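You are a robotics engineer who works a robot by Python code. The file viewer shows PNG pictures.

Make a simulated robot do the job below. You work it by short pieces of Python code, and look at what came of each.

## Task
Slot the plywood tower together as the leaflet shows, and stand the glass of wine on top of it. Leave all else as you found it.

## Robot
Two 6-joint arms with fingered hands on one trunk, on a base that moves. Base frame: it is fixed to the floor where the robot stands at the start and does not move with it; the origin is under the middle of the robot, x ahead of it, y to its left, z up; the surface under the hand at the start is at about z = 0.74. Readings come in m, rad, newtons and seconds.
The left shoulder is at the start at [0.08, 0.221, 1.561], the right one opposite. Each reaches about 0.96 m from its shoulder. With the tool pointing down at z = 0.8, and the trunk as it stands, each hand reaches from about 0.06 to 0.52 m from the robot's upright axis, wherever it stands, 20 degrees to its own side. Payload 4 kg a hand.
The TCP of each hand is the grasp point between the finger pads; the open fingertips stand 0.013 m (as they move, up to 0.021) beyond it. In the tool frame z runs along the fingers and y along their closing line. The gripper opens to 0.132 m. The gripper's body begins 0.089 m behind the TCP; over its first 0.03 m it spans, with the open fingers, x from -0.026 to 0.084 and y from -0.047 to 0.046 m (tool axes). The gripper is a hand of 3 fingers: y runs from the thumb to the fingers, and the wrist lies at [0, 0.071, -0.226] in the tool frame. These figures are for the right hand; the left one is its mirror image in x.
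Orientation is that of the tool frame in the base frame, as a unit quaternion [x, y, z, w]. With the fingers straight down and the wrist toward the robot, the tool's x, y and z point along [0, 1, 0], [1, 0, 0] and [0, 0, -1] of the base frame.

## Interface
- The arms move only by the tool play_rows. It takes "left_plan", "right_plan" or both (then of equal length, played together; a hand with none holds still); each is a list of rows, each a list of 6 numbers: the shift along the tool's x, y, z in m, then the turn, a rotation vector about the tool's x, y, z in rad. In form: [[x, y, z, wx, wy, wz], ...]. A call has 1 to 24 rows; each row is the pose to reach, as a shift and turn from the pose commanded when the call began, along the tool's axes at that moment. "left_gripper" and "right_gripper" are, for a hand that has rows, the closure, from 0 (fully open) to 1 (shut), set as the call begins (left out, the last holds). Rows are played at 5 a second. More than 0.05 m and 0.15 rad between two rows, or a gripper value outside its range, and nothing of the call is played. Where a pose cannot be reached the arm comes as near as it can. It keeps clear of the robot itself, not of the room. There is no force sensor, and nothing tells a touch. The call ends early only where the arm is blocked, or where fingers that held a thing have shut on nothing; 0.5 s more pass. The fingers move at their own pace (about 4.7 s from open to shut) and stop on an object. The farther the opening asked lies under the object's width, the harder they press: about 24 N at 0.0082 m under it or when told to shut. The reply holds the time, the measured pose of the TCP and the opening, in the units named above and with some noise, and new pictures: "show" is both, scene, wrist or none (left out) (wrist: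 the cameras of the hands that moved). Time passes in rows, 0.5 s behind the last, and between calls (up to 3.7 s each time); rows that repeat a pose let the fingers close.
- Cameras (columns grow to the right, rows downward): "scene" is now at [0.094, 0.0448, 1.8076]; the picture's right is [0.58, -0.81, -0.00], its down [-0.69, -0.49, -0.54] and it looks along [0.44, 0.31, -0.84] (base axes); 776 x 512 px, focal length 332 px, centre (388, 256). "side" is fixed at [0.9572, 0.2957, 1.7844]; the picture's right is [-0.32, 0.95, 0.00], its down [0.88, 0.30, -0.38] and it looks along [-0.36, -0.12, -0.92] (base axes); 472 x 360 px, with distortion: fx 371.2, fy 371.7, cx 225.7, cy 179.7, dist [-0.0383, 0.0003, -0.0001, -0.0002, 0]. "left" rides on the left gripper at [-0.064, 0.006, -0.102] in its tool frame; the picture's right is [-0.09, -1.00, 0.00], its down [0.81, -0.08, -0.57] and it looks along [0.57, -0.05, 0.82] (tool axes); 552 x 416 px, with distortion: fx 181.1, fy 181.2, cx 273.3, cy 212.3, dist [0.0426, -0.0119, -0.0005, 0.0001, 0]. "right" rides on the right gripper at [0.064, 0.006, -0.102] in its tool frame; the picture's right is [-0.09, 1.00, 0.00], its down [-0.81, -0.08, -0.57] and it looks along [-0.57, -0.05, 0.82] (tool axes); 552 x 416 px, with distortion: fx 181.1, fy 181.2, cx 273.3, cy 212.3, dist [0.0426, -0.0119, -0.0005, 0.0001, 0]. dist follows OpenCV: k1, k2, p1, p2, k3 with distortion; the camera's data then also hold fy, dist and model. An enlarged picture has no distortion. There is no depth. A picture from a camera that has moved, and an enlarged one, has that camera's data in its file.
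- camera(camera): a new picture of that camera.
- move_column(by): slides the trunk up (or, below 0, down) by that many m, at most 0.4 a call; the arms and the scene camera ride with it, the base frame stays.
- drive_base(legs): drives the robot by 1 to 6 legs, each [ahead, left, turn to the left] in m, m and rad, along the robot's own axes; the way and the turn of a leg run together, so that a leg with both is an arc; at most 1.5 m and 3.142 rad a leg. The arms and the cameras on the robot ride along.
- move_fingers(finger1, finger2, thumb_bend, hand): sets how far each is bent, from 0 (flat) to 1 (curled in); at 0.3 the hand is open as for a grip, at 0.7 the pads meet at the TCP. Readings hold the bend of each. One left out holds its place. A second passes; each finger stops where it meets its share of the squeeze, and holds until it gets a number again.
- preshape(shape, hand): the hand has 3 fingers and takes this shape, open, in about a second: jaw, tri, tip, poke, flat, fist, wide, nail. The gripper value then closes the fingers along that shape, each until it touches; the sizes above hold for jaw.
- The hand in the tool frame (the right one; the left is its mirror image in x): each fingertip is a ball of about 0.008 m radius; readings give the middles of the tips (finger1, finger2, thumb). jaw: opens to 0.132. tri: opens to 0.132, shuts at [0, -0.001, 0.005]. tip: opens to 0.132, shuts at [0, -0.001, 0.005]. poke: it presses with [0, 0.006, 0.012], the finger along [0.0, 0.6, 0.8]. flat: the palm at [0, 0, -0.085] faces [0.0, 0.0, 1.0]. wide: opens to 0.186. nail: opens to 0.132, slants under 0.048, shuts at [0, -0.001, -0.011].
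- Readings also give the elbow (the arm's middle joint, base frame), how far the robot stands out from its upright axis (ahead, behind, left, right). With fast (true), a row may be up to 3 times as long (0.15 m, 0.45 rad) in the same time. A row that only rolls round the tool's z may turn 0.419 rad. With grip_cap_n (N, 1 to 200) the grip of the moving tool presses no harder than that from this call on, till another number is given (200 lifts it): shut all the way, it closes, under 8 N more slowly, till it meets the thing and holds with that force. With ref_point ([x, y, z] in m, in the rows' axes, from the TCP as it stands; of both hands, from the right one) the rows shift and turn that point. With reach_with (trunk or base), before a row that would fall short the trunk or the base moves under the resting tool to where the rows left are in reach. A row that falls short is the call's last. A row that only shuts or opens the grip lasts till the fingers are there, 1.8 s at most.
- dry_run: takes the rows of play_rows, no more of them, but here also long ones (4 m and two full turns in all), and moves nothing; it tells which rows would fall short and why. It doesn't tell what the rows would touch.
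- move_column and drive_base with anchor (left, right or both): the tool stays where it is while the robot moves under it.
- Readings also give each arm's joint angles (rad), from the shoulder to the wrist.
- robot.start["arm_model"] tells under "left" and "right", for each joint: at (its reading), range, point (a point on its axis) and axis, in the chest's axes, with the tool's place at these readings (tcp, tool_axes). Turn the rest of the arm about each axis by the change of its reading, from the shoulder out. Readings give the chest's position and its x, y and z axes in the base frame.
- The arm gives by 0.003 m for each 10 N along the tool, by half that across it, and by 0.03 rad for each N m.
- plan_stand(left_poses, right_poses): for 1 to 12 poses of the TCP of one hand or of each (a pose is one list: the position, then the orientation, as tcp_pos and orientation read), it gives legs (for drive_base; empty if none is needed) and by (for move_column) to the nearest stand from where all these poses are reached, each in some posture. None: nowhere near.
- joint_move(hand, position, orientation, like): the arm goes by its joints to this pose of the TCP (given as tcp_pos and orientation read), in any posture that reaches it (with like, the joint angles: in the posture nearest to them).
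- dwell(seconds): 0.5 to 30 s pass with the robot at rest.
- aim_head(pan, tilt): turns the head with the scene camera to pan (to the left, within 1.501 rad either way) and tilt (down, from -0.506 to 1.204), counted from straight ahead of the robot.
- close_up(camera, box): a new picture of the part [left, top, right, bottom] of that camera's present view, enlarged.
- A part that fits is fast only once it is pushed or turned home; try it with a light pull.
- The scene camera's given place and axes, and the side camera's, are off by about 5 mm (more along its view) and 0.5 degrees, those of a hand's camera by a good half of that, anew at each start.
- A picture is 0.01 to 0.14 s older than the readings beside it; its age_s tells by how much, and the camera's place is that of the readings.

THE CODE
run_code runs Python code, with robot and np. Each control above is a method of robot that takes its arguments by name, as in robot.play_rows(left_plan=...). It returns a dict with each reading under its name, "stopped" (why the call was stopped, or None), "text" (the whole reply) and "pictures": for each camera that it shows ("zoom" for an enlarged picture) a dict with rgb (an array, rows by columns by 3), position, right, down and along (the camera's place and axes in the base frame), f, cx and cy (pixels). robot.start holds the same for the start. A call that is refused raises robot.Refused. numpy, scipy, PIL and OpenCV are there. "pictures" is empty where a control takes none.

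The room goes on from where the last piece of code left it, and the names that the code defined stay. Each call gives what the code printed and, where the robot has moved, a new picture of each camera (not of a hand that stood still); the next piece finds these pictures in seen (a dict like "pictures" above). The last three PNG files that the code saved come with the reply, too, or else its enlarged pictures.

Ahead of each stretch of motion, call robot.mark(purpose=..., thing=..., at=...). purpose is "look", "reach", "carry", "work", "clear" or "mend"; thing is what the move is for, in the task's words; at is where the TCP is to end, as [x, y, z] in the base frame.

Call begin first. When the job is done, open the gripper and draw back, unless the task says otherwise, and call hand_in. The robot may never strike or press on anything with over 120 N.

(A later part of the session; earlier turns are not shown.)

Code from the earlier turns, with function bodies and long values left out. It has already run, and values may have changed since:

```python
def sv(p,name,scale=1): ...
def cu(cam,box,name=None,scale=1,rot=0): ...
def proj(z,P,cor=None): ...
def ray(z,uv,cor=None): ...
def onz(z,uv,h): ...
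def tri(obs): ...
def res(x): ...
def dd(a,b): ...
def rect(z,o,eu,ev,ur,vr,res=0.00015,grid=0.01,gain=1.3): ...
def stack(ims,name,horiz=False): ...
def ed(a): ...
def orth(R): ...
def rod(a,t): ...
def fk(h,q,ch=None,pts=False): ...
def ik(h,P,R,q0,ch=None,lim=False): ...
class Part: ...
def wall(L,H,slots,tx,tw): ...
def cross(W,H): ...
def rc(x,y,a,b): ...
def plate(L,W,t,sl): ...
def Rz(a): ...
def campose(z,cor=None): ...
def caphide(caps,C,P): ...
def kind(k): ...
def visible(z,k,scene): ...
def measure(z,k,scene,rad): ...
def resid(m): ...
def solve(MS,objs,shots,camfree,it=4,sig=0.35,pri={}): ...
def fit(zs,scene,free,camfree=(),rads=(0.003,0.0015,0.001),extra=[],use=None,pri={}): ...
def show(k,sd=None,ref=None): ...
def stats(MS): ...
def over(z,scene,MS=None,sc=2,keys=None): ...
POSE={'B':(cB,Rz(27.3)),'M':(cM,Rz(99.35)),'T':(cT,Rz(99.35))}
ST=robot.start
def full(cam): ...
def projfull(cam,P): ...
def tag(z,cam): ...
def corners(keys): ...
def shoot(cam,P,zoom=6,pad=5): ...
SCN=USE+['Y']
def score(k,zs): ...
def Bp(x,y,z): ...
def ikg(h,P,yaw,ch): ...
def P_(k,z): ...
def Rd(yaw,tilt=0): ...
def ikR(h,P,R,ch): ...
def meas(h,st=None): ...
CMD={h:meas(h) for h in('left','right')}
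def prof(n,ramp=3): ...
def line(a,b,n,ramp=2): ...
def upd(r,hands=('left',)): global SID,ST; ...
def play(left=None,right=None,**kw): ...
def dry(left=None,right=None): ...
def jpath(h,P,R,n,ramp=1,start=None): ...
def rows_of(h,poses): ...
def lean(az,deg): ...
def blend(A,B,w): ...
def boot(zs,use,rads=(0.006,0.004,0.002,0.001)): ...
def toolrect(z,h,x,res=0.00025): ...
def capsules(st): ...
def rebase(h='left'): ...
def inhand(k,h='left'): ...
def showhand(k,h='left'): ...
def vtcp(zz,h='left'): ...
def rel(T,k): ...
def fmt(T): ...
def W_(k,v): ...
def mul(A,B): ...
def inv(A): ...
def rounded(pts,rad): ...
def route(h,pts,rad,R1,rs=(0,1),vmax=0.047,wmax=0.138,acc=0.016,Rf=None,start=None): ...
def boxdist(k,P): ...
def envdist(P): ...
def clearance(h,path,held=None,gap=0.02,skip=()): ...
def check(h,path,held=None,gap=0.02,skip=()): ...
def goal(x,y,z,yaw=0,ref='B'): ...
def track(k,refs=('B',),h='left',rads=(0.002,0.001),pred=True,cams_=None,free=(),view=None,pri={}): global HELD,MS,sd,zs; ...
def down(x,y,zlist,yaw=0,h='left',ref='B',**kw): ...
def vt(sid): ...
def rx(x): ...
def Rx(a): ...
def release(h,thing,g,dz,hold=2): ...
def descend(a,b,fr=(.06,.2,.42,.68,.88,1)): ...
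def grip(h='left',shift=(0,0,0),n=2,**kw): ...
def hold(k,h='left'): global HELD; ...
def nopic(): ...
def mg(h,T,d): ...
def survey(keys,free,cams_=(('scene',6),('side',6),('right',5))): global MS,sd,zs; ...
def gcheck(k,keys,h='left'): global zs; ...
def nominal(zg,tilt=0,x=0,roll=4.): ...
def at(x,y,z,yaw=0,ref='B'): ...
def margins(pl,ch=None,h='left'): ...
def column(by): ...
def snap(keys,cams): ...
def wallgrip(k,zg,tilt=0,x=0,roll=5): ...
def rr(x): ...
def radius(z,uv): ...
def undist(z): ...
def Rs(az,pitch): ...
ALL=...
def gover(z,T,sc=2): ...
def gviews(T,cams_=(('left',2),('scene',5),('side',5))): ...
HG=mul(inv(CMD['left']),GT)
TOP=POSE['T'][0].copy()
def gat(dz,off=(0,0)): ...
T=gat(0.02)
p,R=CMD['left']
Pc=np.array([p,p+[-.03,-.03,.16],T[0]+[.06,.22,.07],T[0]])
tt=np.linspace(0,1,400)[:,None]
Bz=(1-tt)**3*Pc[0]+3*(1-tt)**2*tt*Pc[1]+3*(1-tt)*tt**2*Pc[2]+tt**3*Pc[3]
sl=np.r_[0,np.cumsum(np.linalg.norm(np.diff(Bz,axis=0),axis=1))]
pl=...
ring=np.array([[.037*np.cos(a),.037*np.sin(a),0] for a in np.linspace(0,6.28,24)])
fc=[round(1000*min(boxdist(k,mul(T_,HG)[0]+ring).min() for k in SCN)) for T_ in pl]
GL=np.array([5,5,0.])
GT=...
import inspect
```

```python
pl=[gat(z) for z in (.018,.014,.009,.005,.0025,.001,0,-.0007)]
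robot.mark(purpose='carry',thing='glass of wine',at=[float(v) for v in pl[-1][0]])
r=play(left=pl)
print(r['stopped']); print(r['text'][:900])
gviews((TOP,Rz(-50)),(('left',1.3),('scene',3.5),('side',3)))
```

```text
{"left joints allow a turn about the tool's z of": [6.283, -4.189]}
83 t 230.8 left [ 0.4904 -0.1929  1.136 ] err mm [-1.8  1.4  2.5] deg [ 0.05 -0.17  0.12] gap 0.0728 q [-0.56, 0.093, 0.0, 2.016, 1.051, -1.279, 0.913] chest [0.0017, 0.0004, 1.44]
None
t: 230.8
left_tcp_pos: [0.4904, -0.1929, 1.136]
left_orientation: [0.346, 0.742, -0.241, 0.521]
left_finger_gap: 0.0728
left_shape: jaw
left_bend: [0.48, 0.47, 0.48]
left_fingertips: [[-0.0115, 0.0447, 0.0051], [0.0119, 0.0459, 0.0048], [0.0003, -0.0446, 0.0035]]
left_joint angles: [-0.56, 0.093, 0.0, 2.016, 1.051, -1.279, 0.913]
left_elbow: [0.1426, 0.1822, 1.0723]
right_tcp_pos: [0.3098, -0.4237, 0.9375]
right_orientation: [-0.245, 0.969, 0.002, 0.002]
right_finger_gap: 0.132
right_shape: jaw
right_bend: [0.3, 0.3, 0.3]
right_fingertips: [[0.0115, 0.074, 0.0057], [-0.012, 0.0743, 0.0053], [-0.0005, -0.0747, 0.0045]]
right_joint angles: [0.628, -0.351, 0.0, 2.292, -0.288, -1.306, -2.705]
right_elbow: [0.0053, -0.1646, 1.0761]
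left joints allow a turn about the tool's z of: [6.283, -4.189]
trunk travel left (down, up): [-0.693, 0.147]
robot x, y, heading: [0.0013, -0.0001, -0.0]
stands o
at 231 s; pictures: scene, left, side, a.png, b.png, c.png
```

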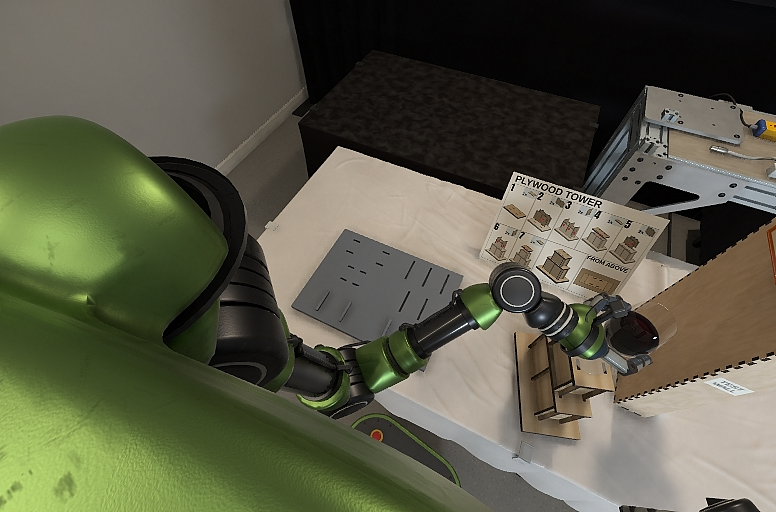

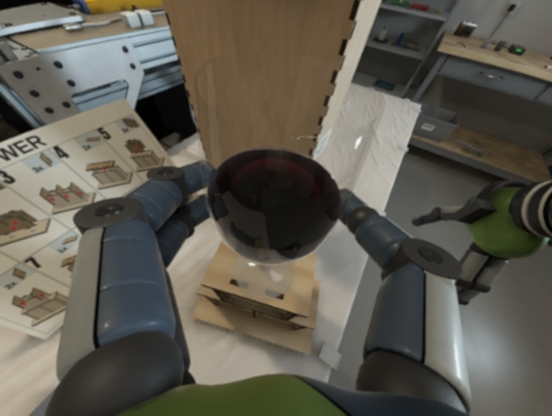

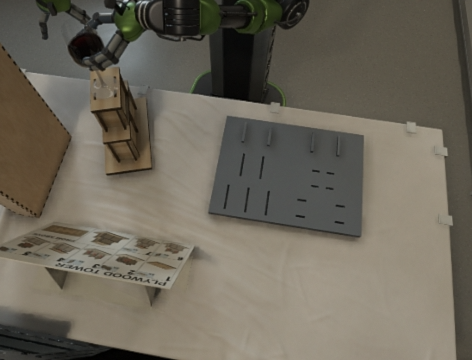

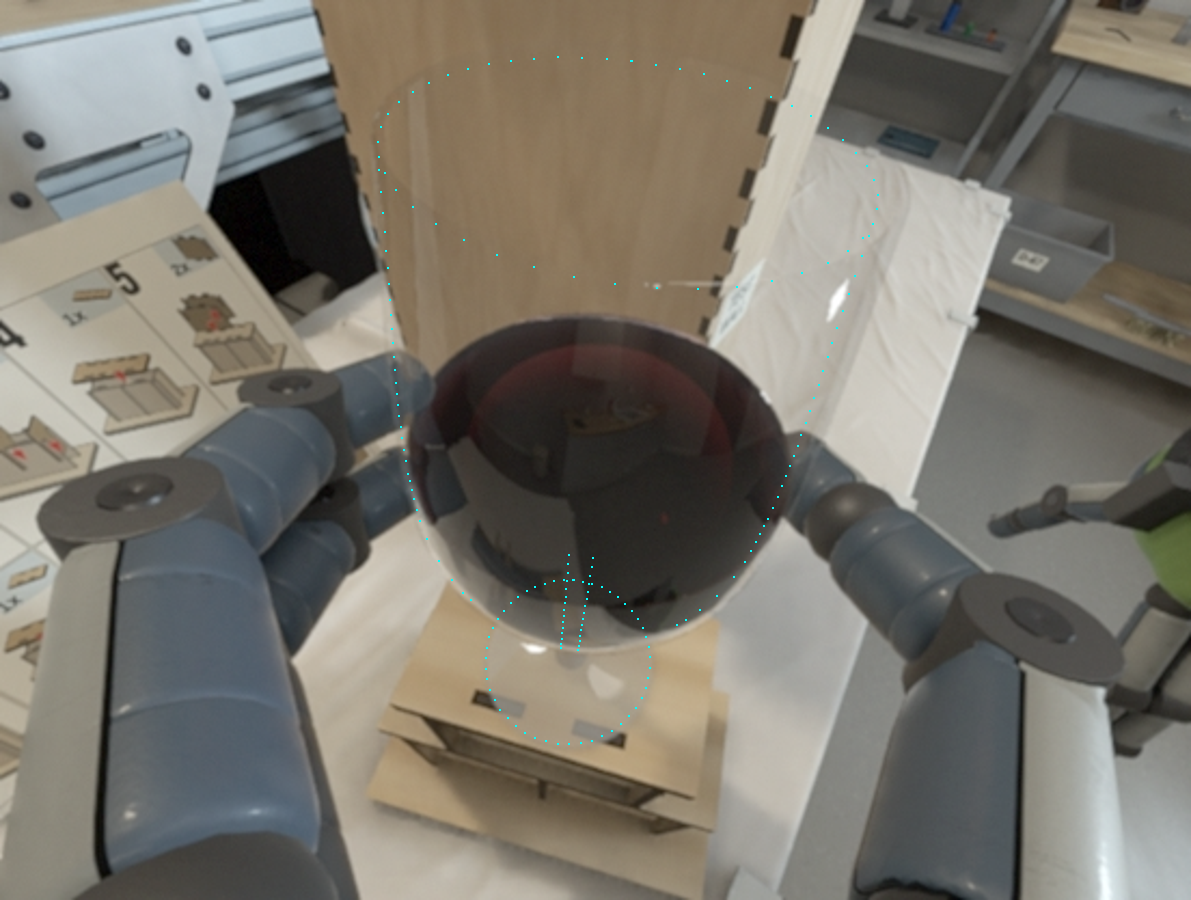

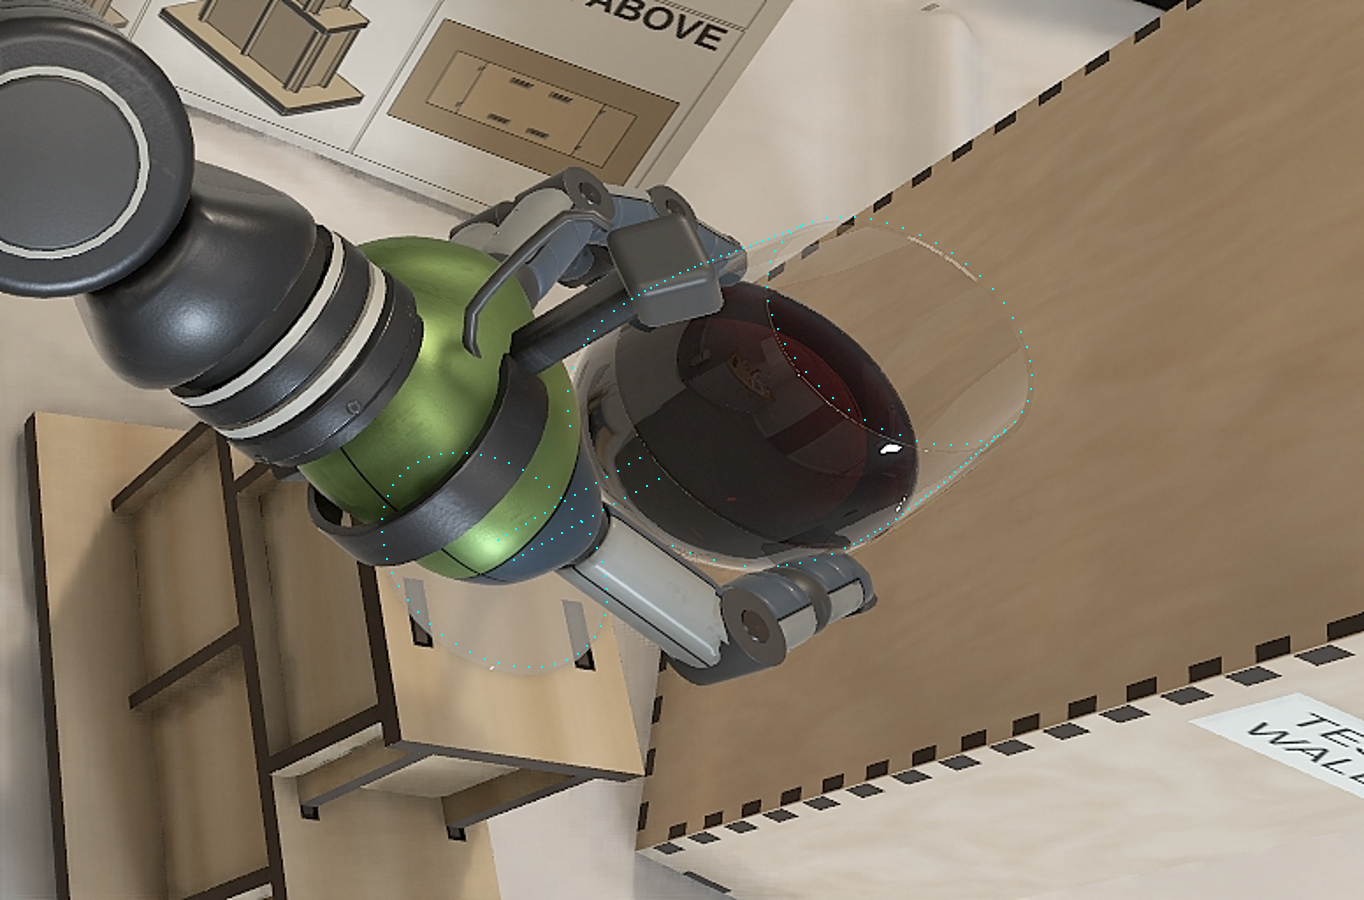

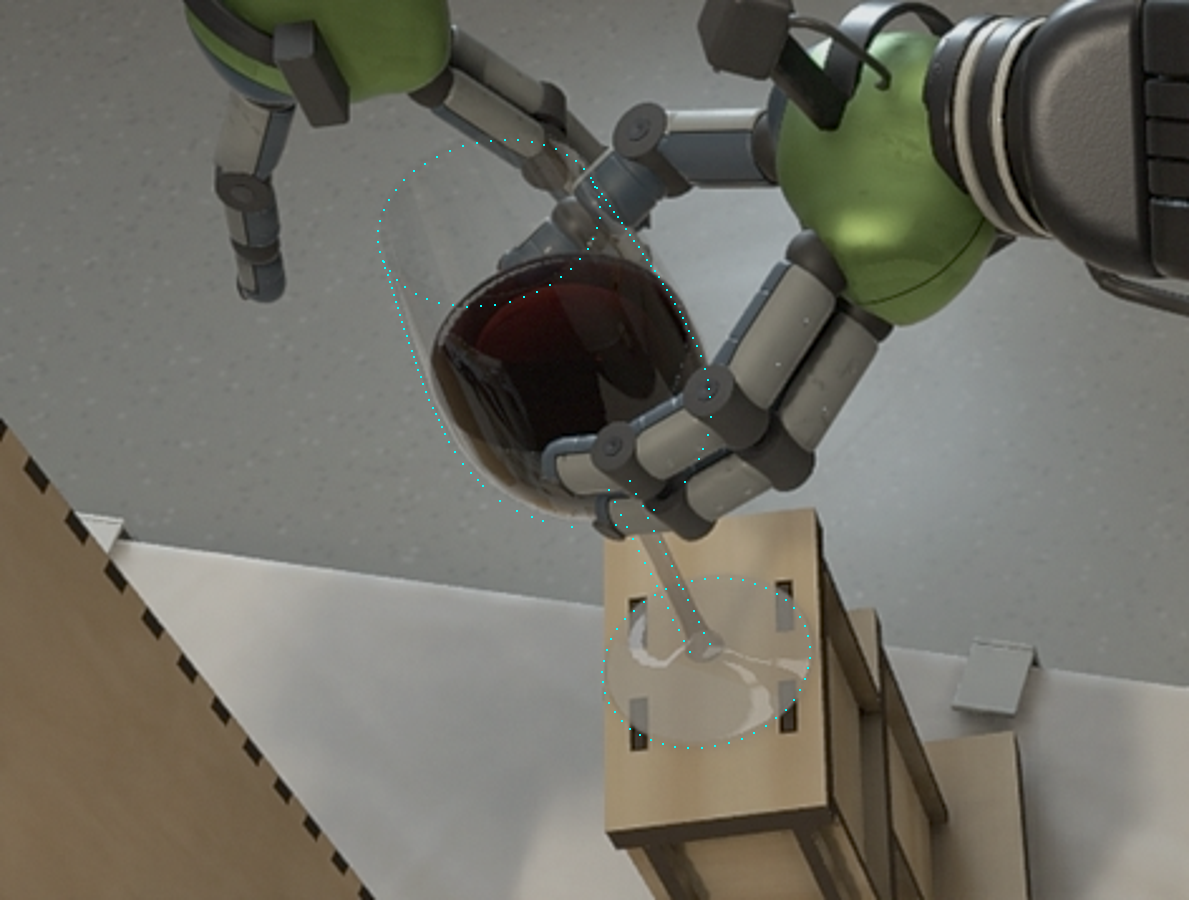

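```python
p0,R0=CMD['left']; zt=R0[:,2]
back=[(p0-zt*d,R0) for d in (.004,.014,.03,.052,.078,.104,.126,.142,.15)]
print(back[-1][0])
print(check('left',back,None,0.12))
```

```text
[ 0.4016 -0.0864  1.1848]
9 rows; min margin 0.12
clear 120T* 123T* 127T* 134T* 146T* 162arm* 170arm* 178arm* 184arm*
every row is in reach
True
at 231 s; pictures: scene, side
```

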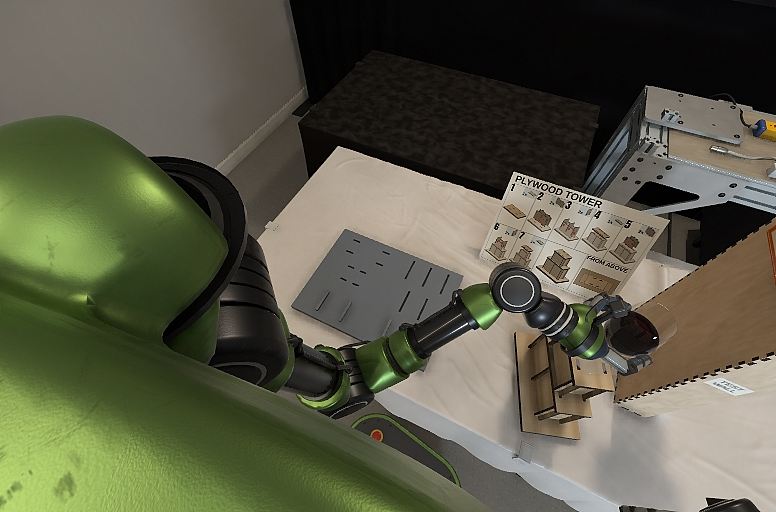

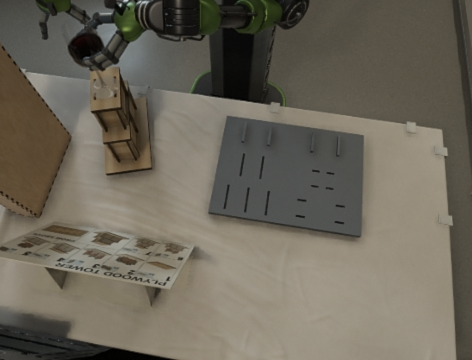

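```python
robot.mark(purpose='clear',thing='glass of wine',at=[float(v) for v in back[-1][0]])
r=play(left=[CMD['left']],left_gripper=0.1)
print(r['stopped'], r['left_finger_gap'], r['left_fingertips'])
if r['left_finger_gap']>0.1 and not r['stopped']:
    r=play(left=back)
    print(r['stopped'], r['left_finger_gap'])
gviews((TOP,Rz(-50)),(('left',1.6),('scene',3.5),('side',3)))
```

```text
{"left joints allow a turn about the tool's z of": [6.283, -4.189]}
84 t 232.1 left [ 0.491  -0.1935  1.1332] err mm [-1.2  0.8 -0.3] deg [ 0.05 -0.17  0.12] gap 0.1187 q [-0.56, 0.091, 0.0, 2.012, 1.052, -1.279, 0.909] chest [0.0016, 0.0004, 1.4399]
None 0.1187 [[-0.0115, 0.0669, 0.0048], [0.0119, 0.0682, 0.0048], [0.001, -0.0682, 0.0046]]
{"left joints allow a turn about the tool's z of": [1.222, -1.571]}
85 t 235.2 left [ 0.3997 -0.0857  1.1852] err mm [-1.9  0.7  0.4] deg [ 0.05 -0.17  0.12] gap 0.1188 q [-0.396, -0.169, 0.0, 2.464, 1.127, -1.485, 1.021] chest [0.0013, -0.002, 1.4404]
None 0.1188
at 235 s; pictures: scene, left, side, a.png, b.png, c.png
```

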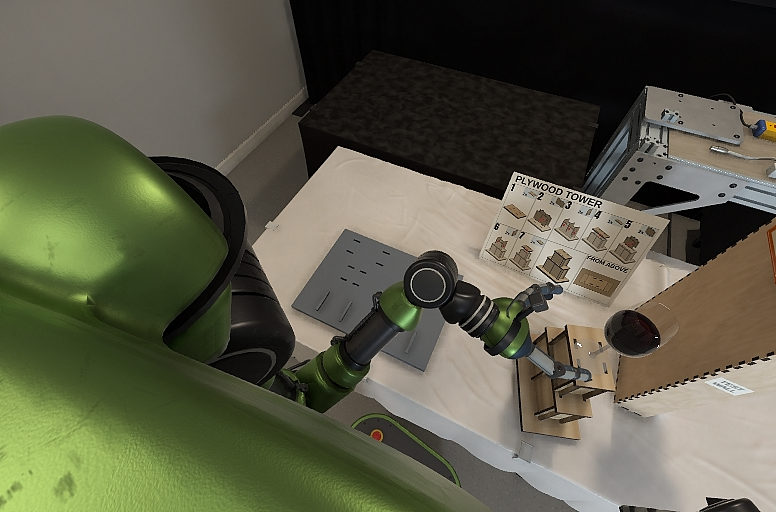

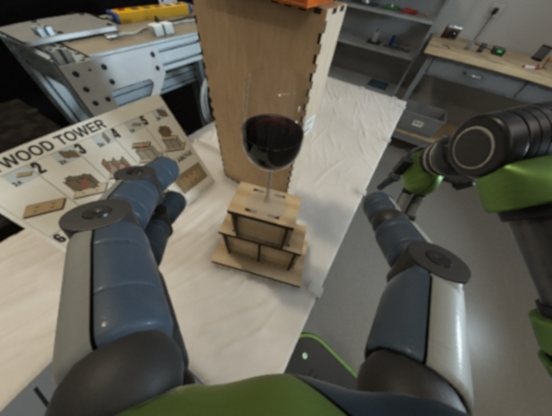

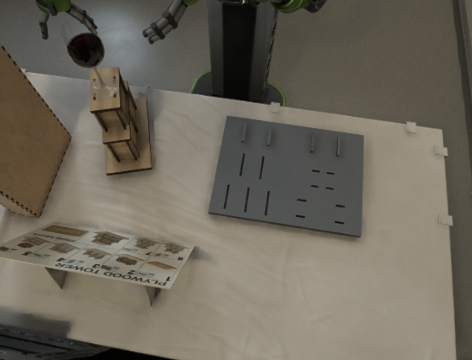

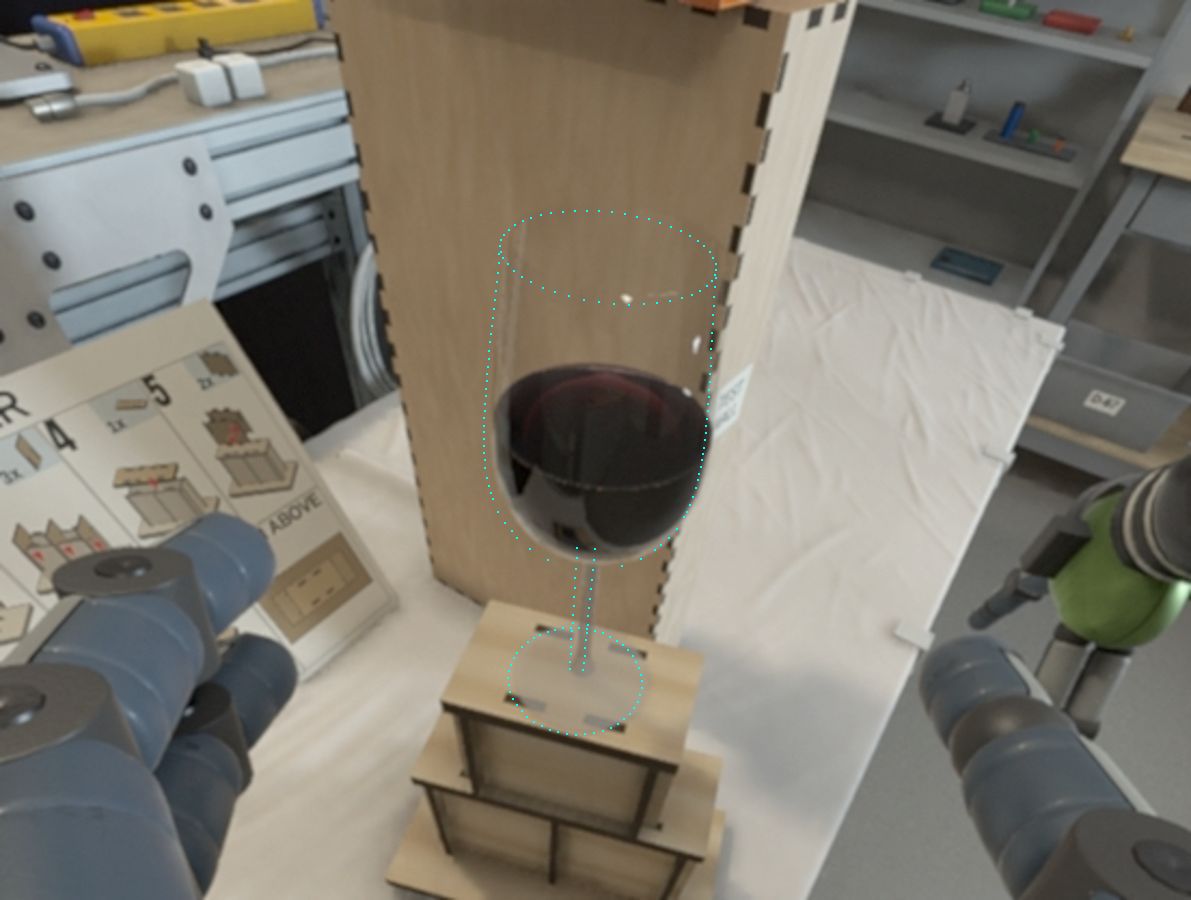

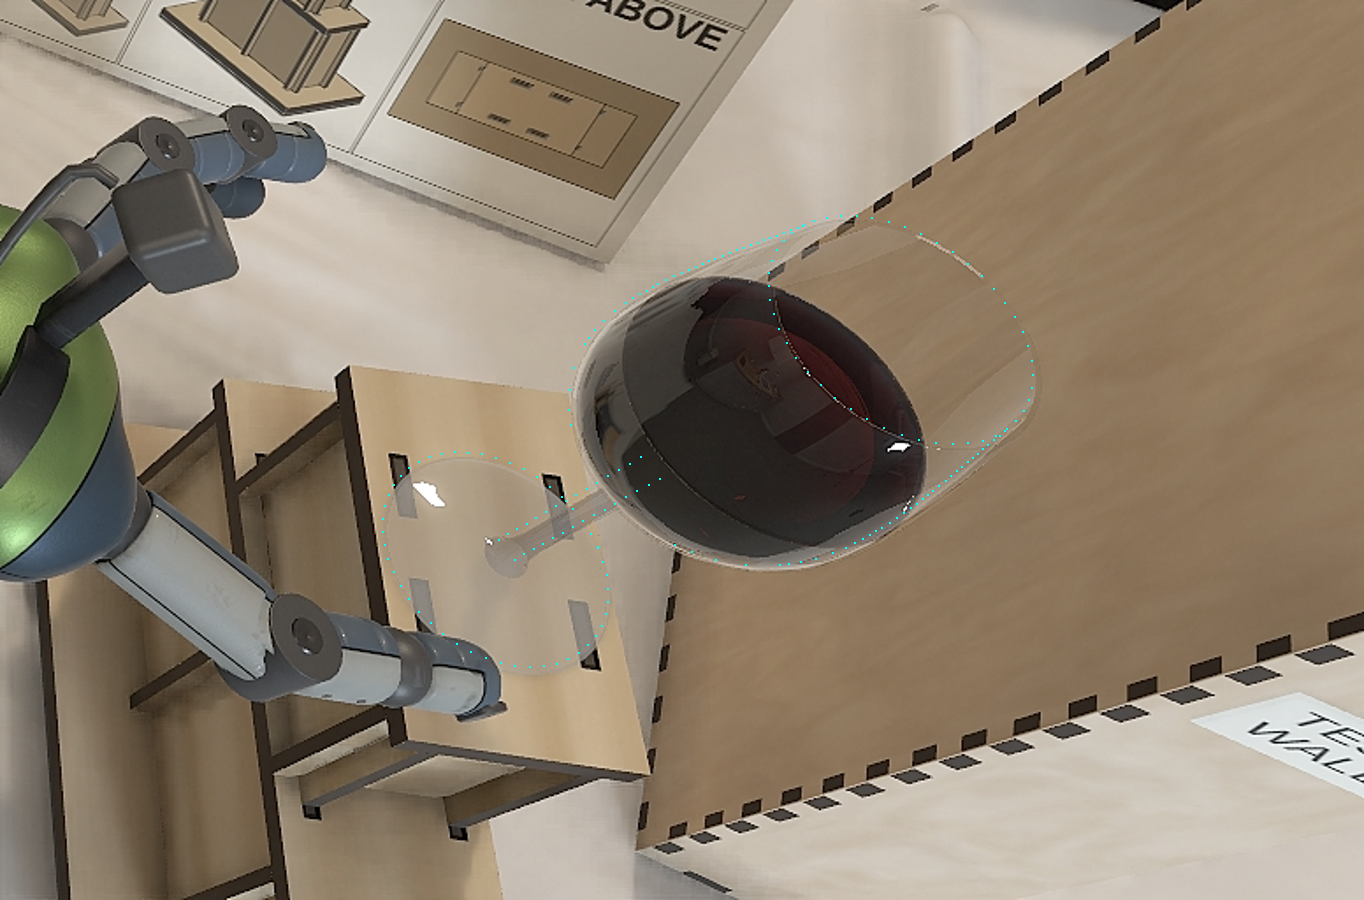

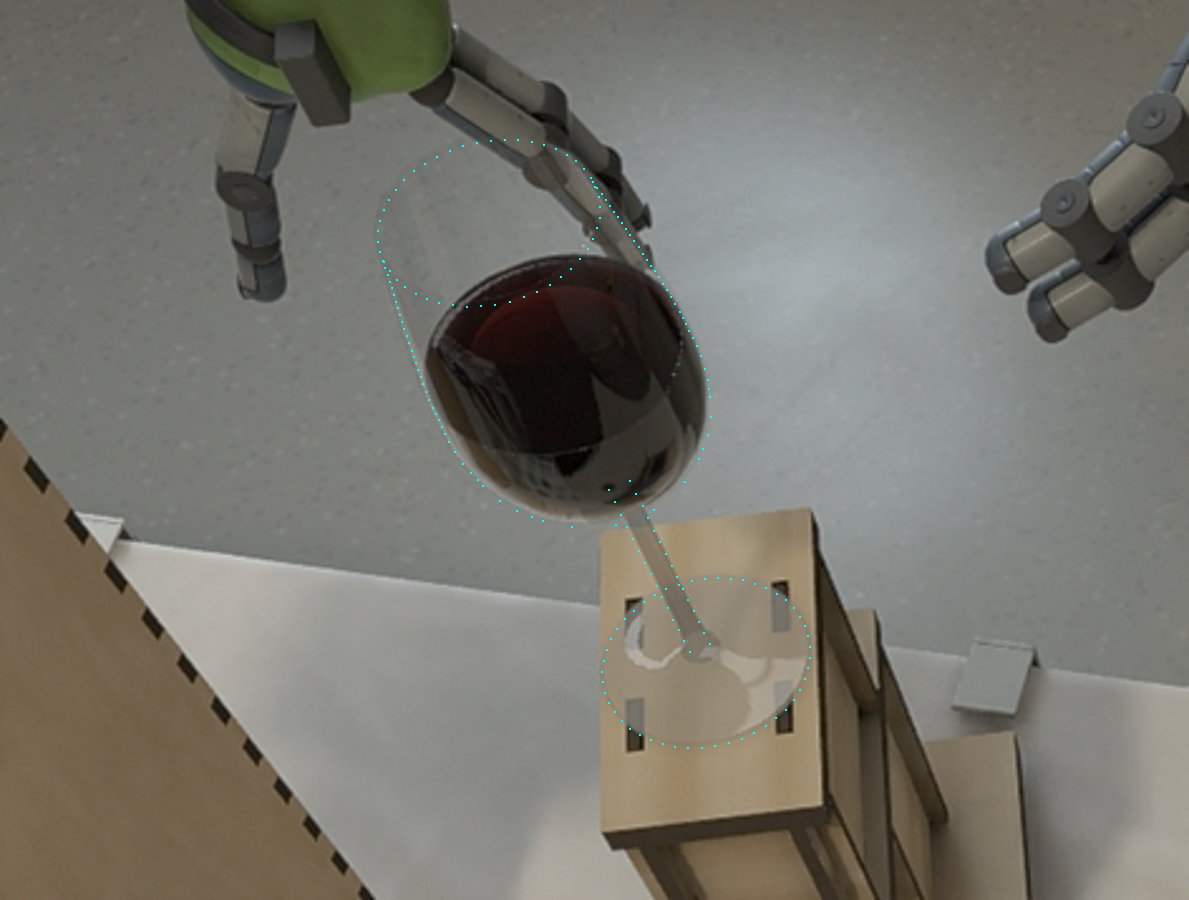

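```python
import copy
POSE_before=copy.deepcopy(POSE)
res=survey(ALL,['M','T'])
```

```text
M in B mm [ -0.15  -0.04 131.87] yaw,pitch,roll [ 0.09 -0.08 -0.07] sd [0.05 0.04 0.09] [0.09 0.08 0.03]
T in B mm [  0.18   0.25 233.91] yaw,pitch,roll [-0.27 -0.01 -0.01] sd [0.05 0.04 0.09] [0.07 0.07 0.04]
at 235 s; pictures: 1177_zoom.png, 1178_zoom.png, 1179_zoom.png
```

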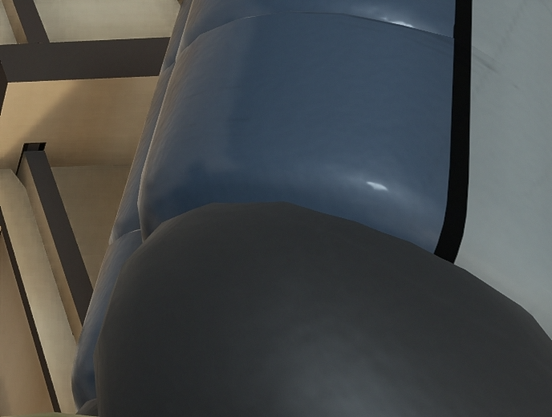

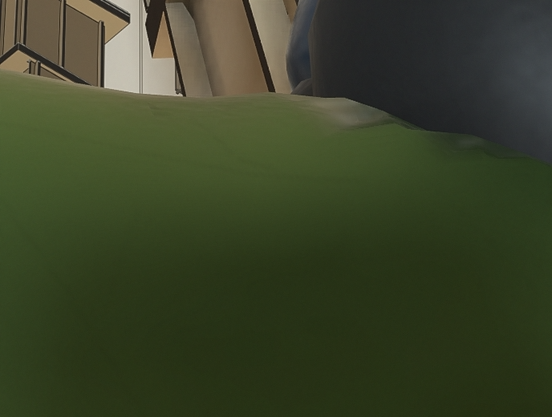

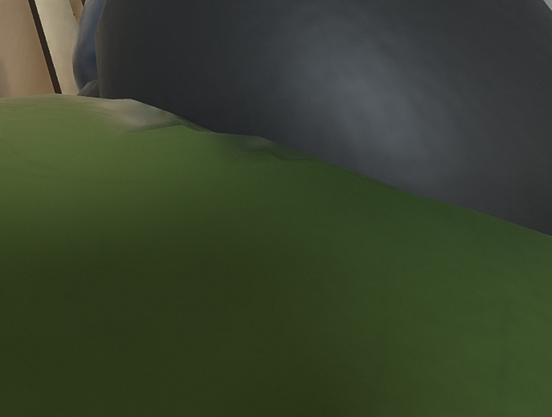

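```python
from PIL import Image
a=robot.close_up(camera='left',box=[140,80,420,291])['pictures']['zoom']['rgb']
b=robot.close_up(camera='left',box=[180,172,340,293])['pictures']['zoom']['rgb']
Image.fromarray(np.hstack([a,b[:a.shape[0]]]) if a.shape[0]<=b.shape[0] else np.hstack([a[:b.shape[0]],b])).resize((1656,624),Image.LANCZOS).save('a.png')
c=robot.close_up(camera='scene',box=[468,168,680,308])['pictures']['zoom']['rgb']
Image.fromarray(c).resize((int(c.shape[1]*1.8),int(c.shape[0]*1.8)),Image.LANCZOS).save('b.png')
s0=robot.start['pictures']['side']['rgb']; s1=robot.camera(camera='side')['pictures']['side']['rgb']
Image.fromarray(np.hstack([s0,s1])).resize((1652,630),Image.LANCZOS).save('c.png')
```

```text
at 235 s; pictures: a.png, b.png, c.png
```

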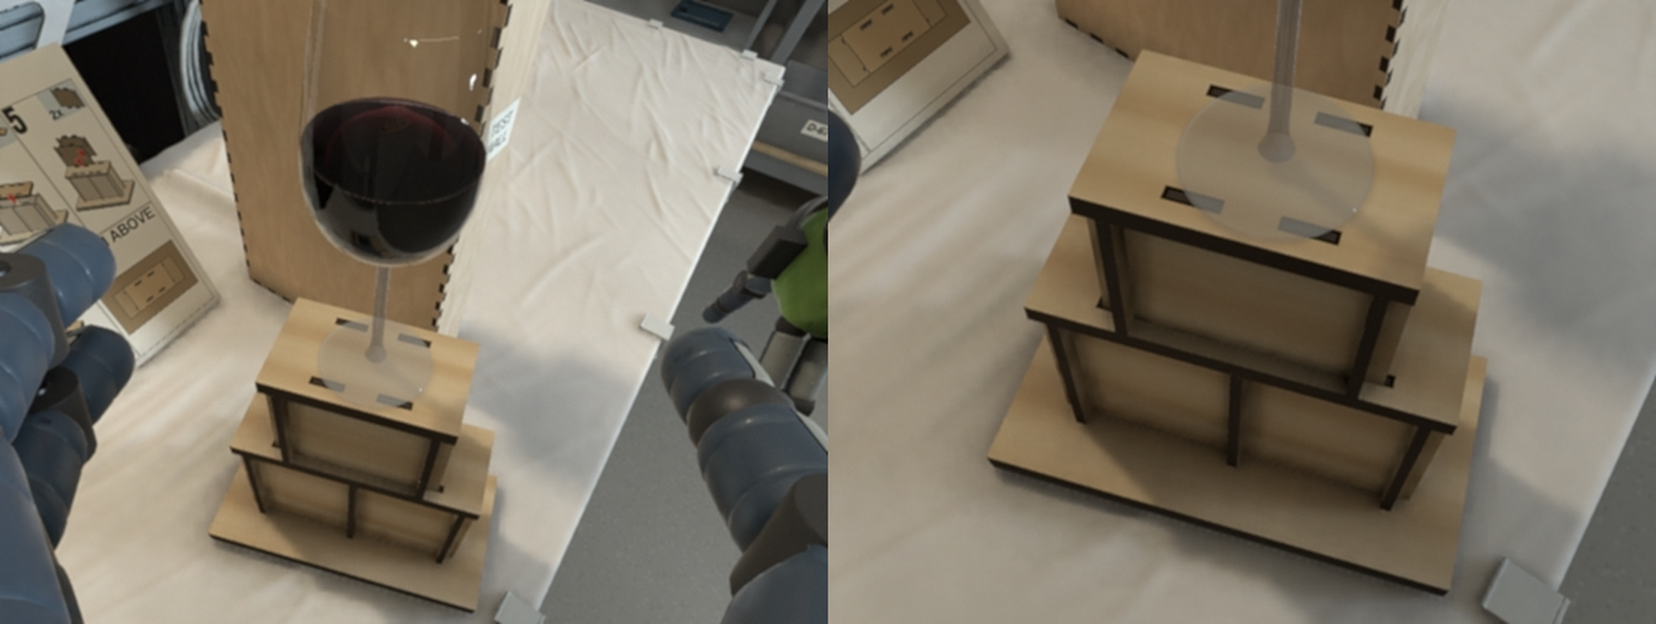

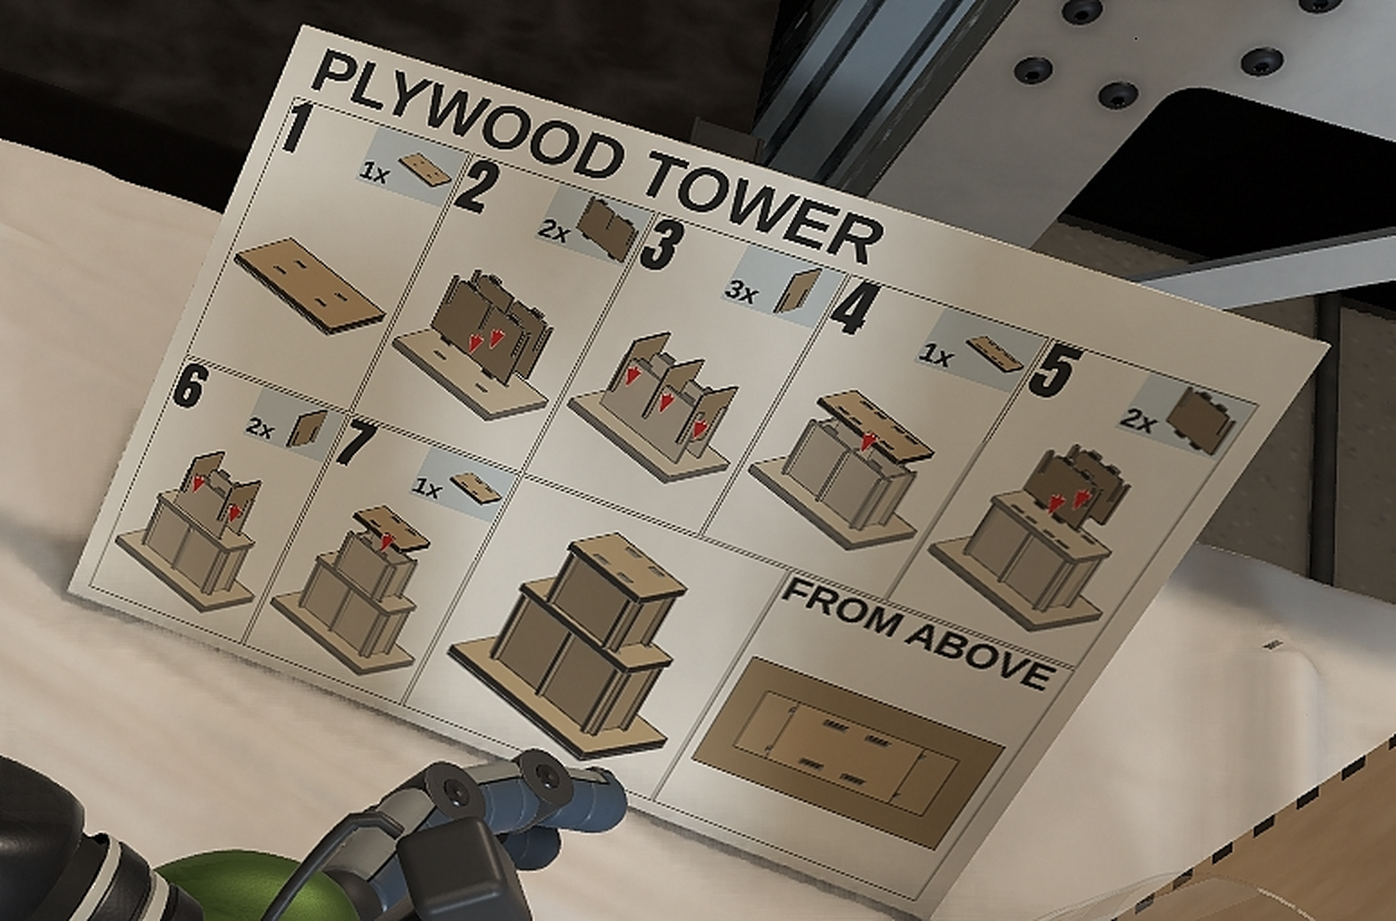

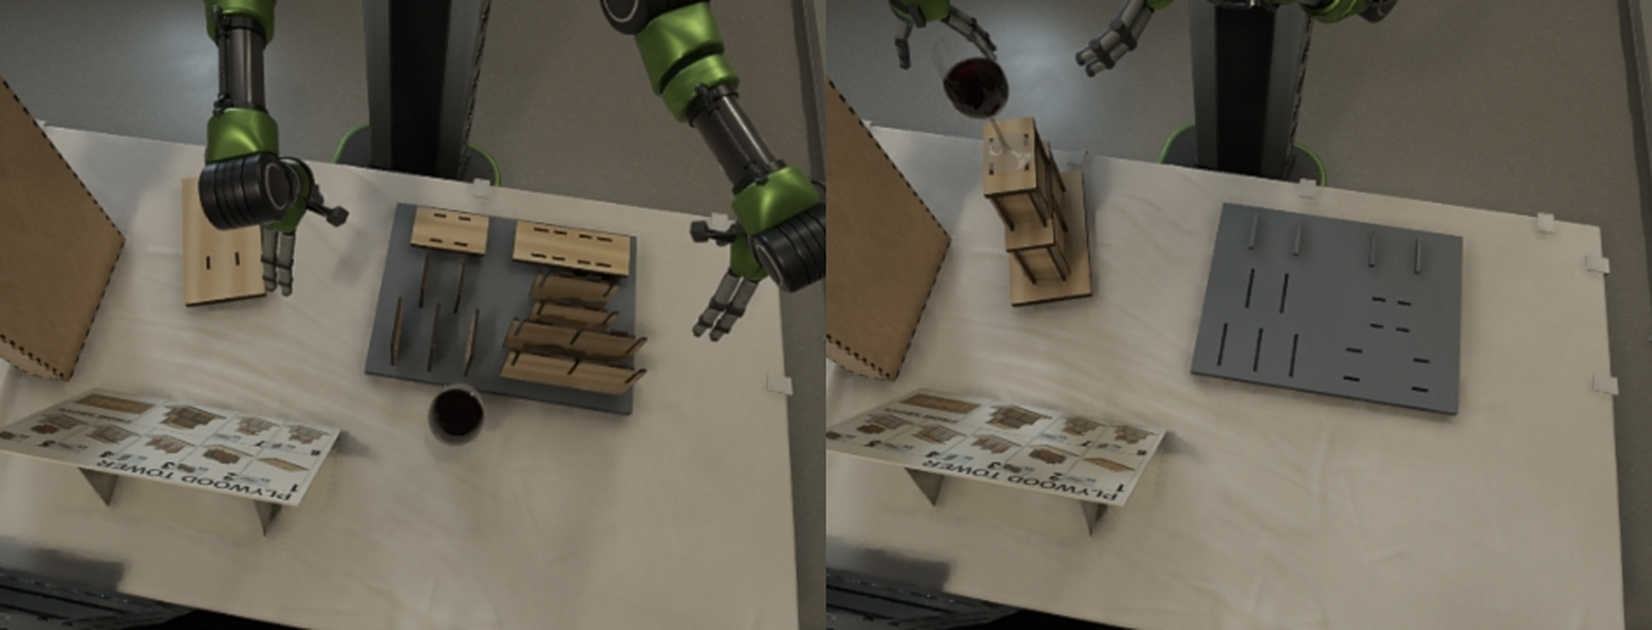

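Request:
hand_in()

```text
Handed in.
```

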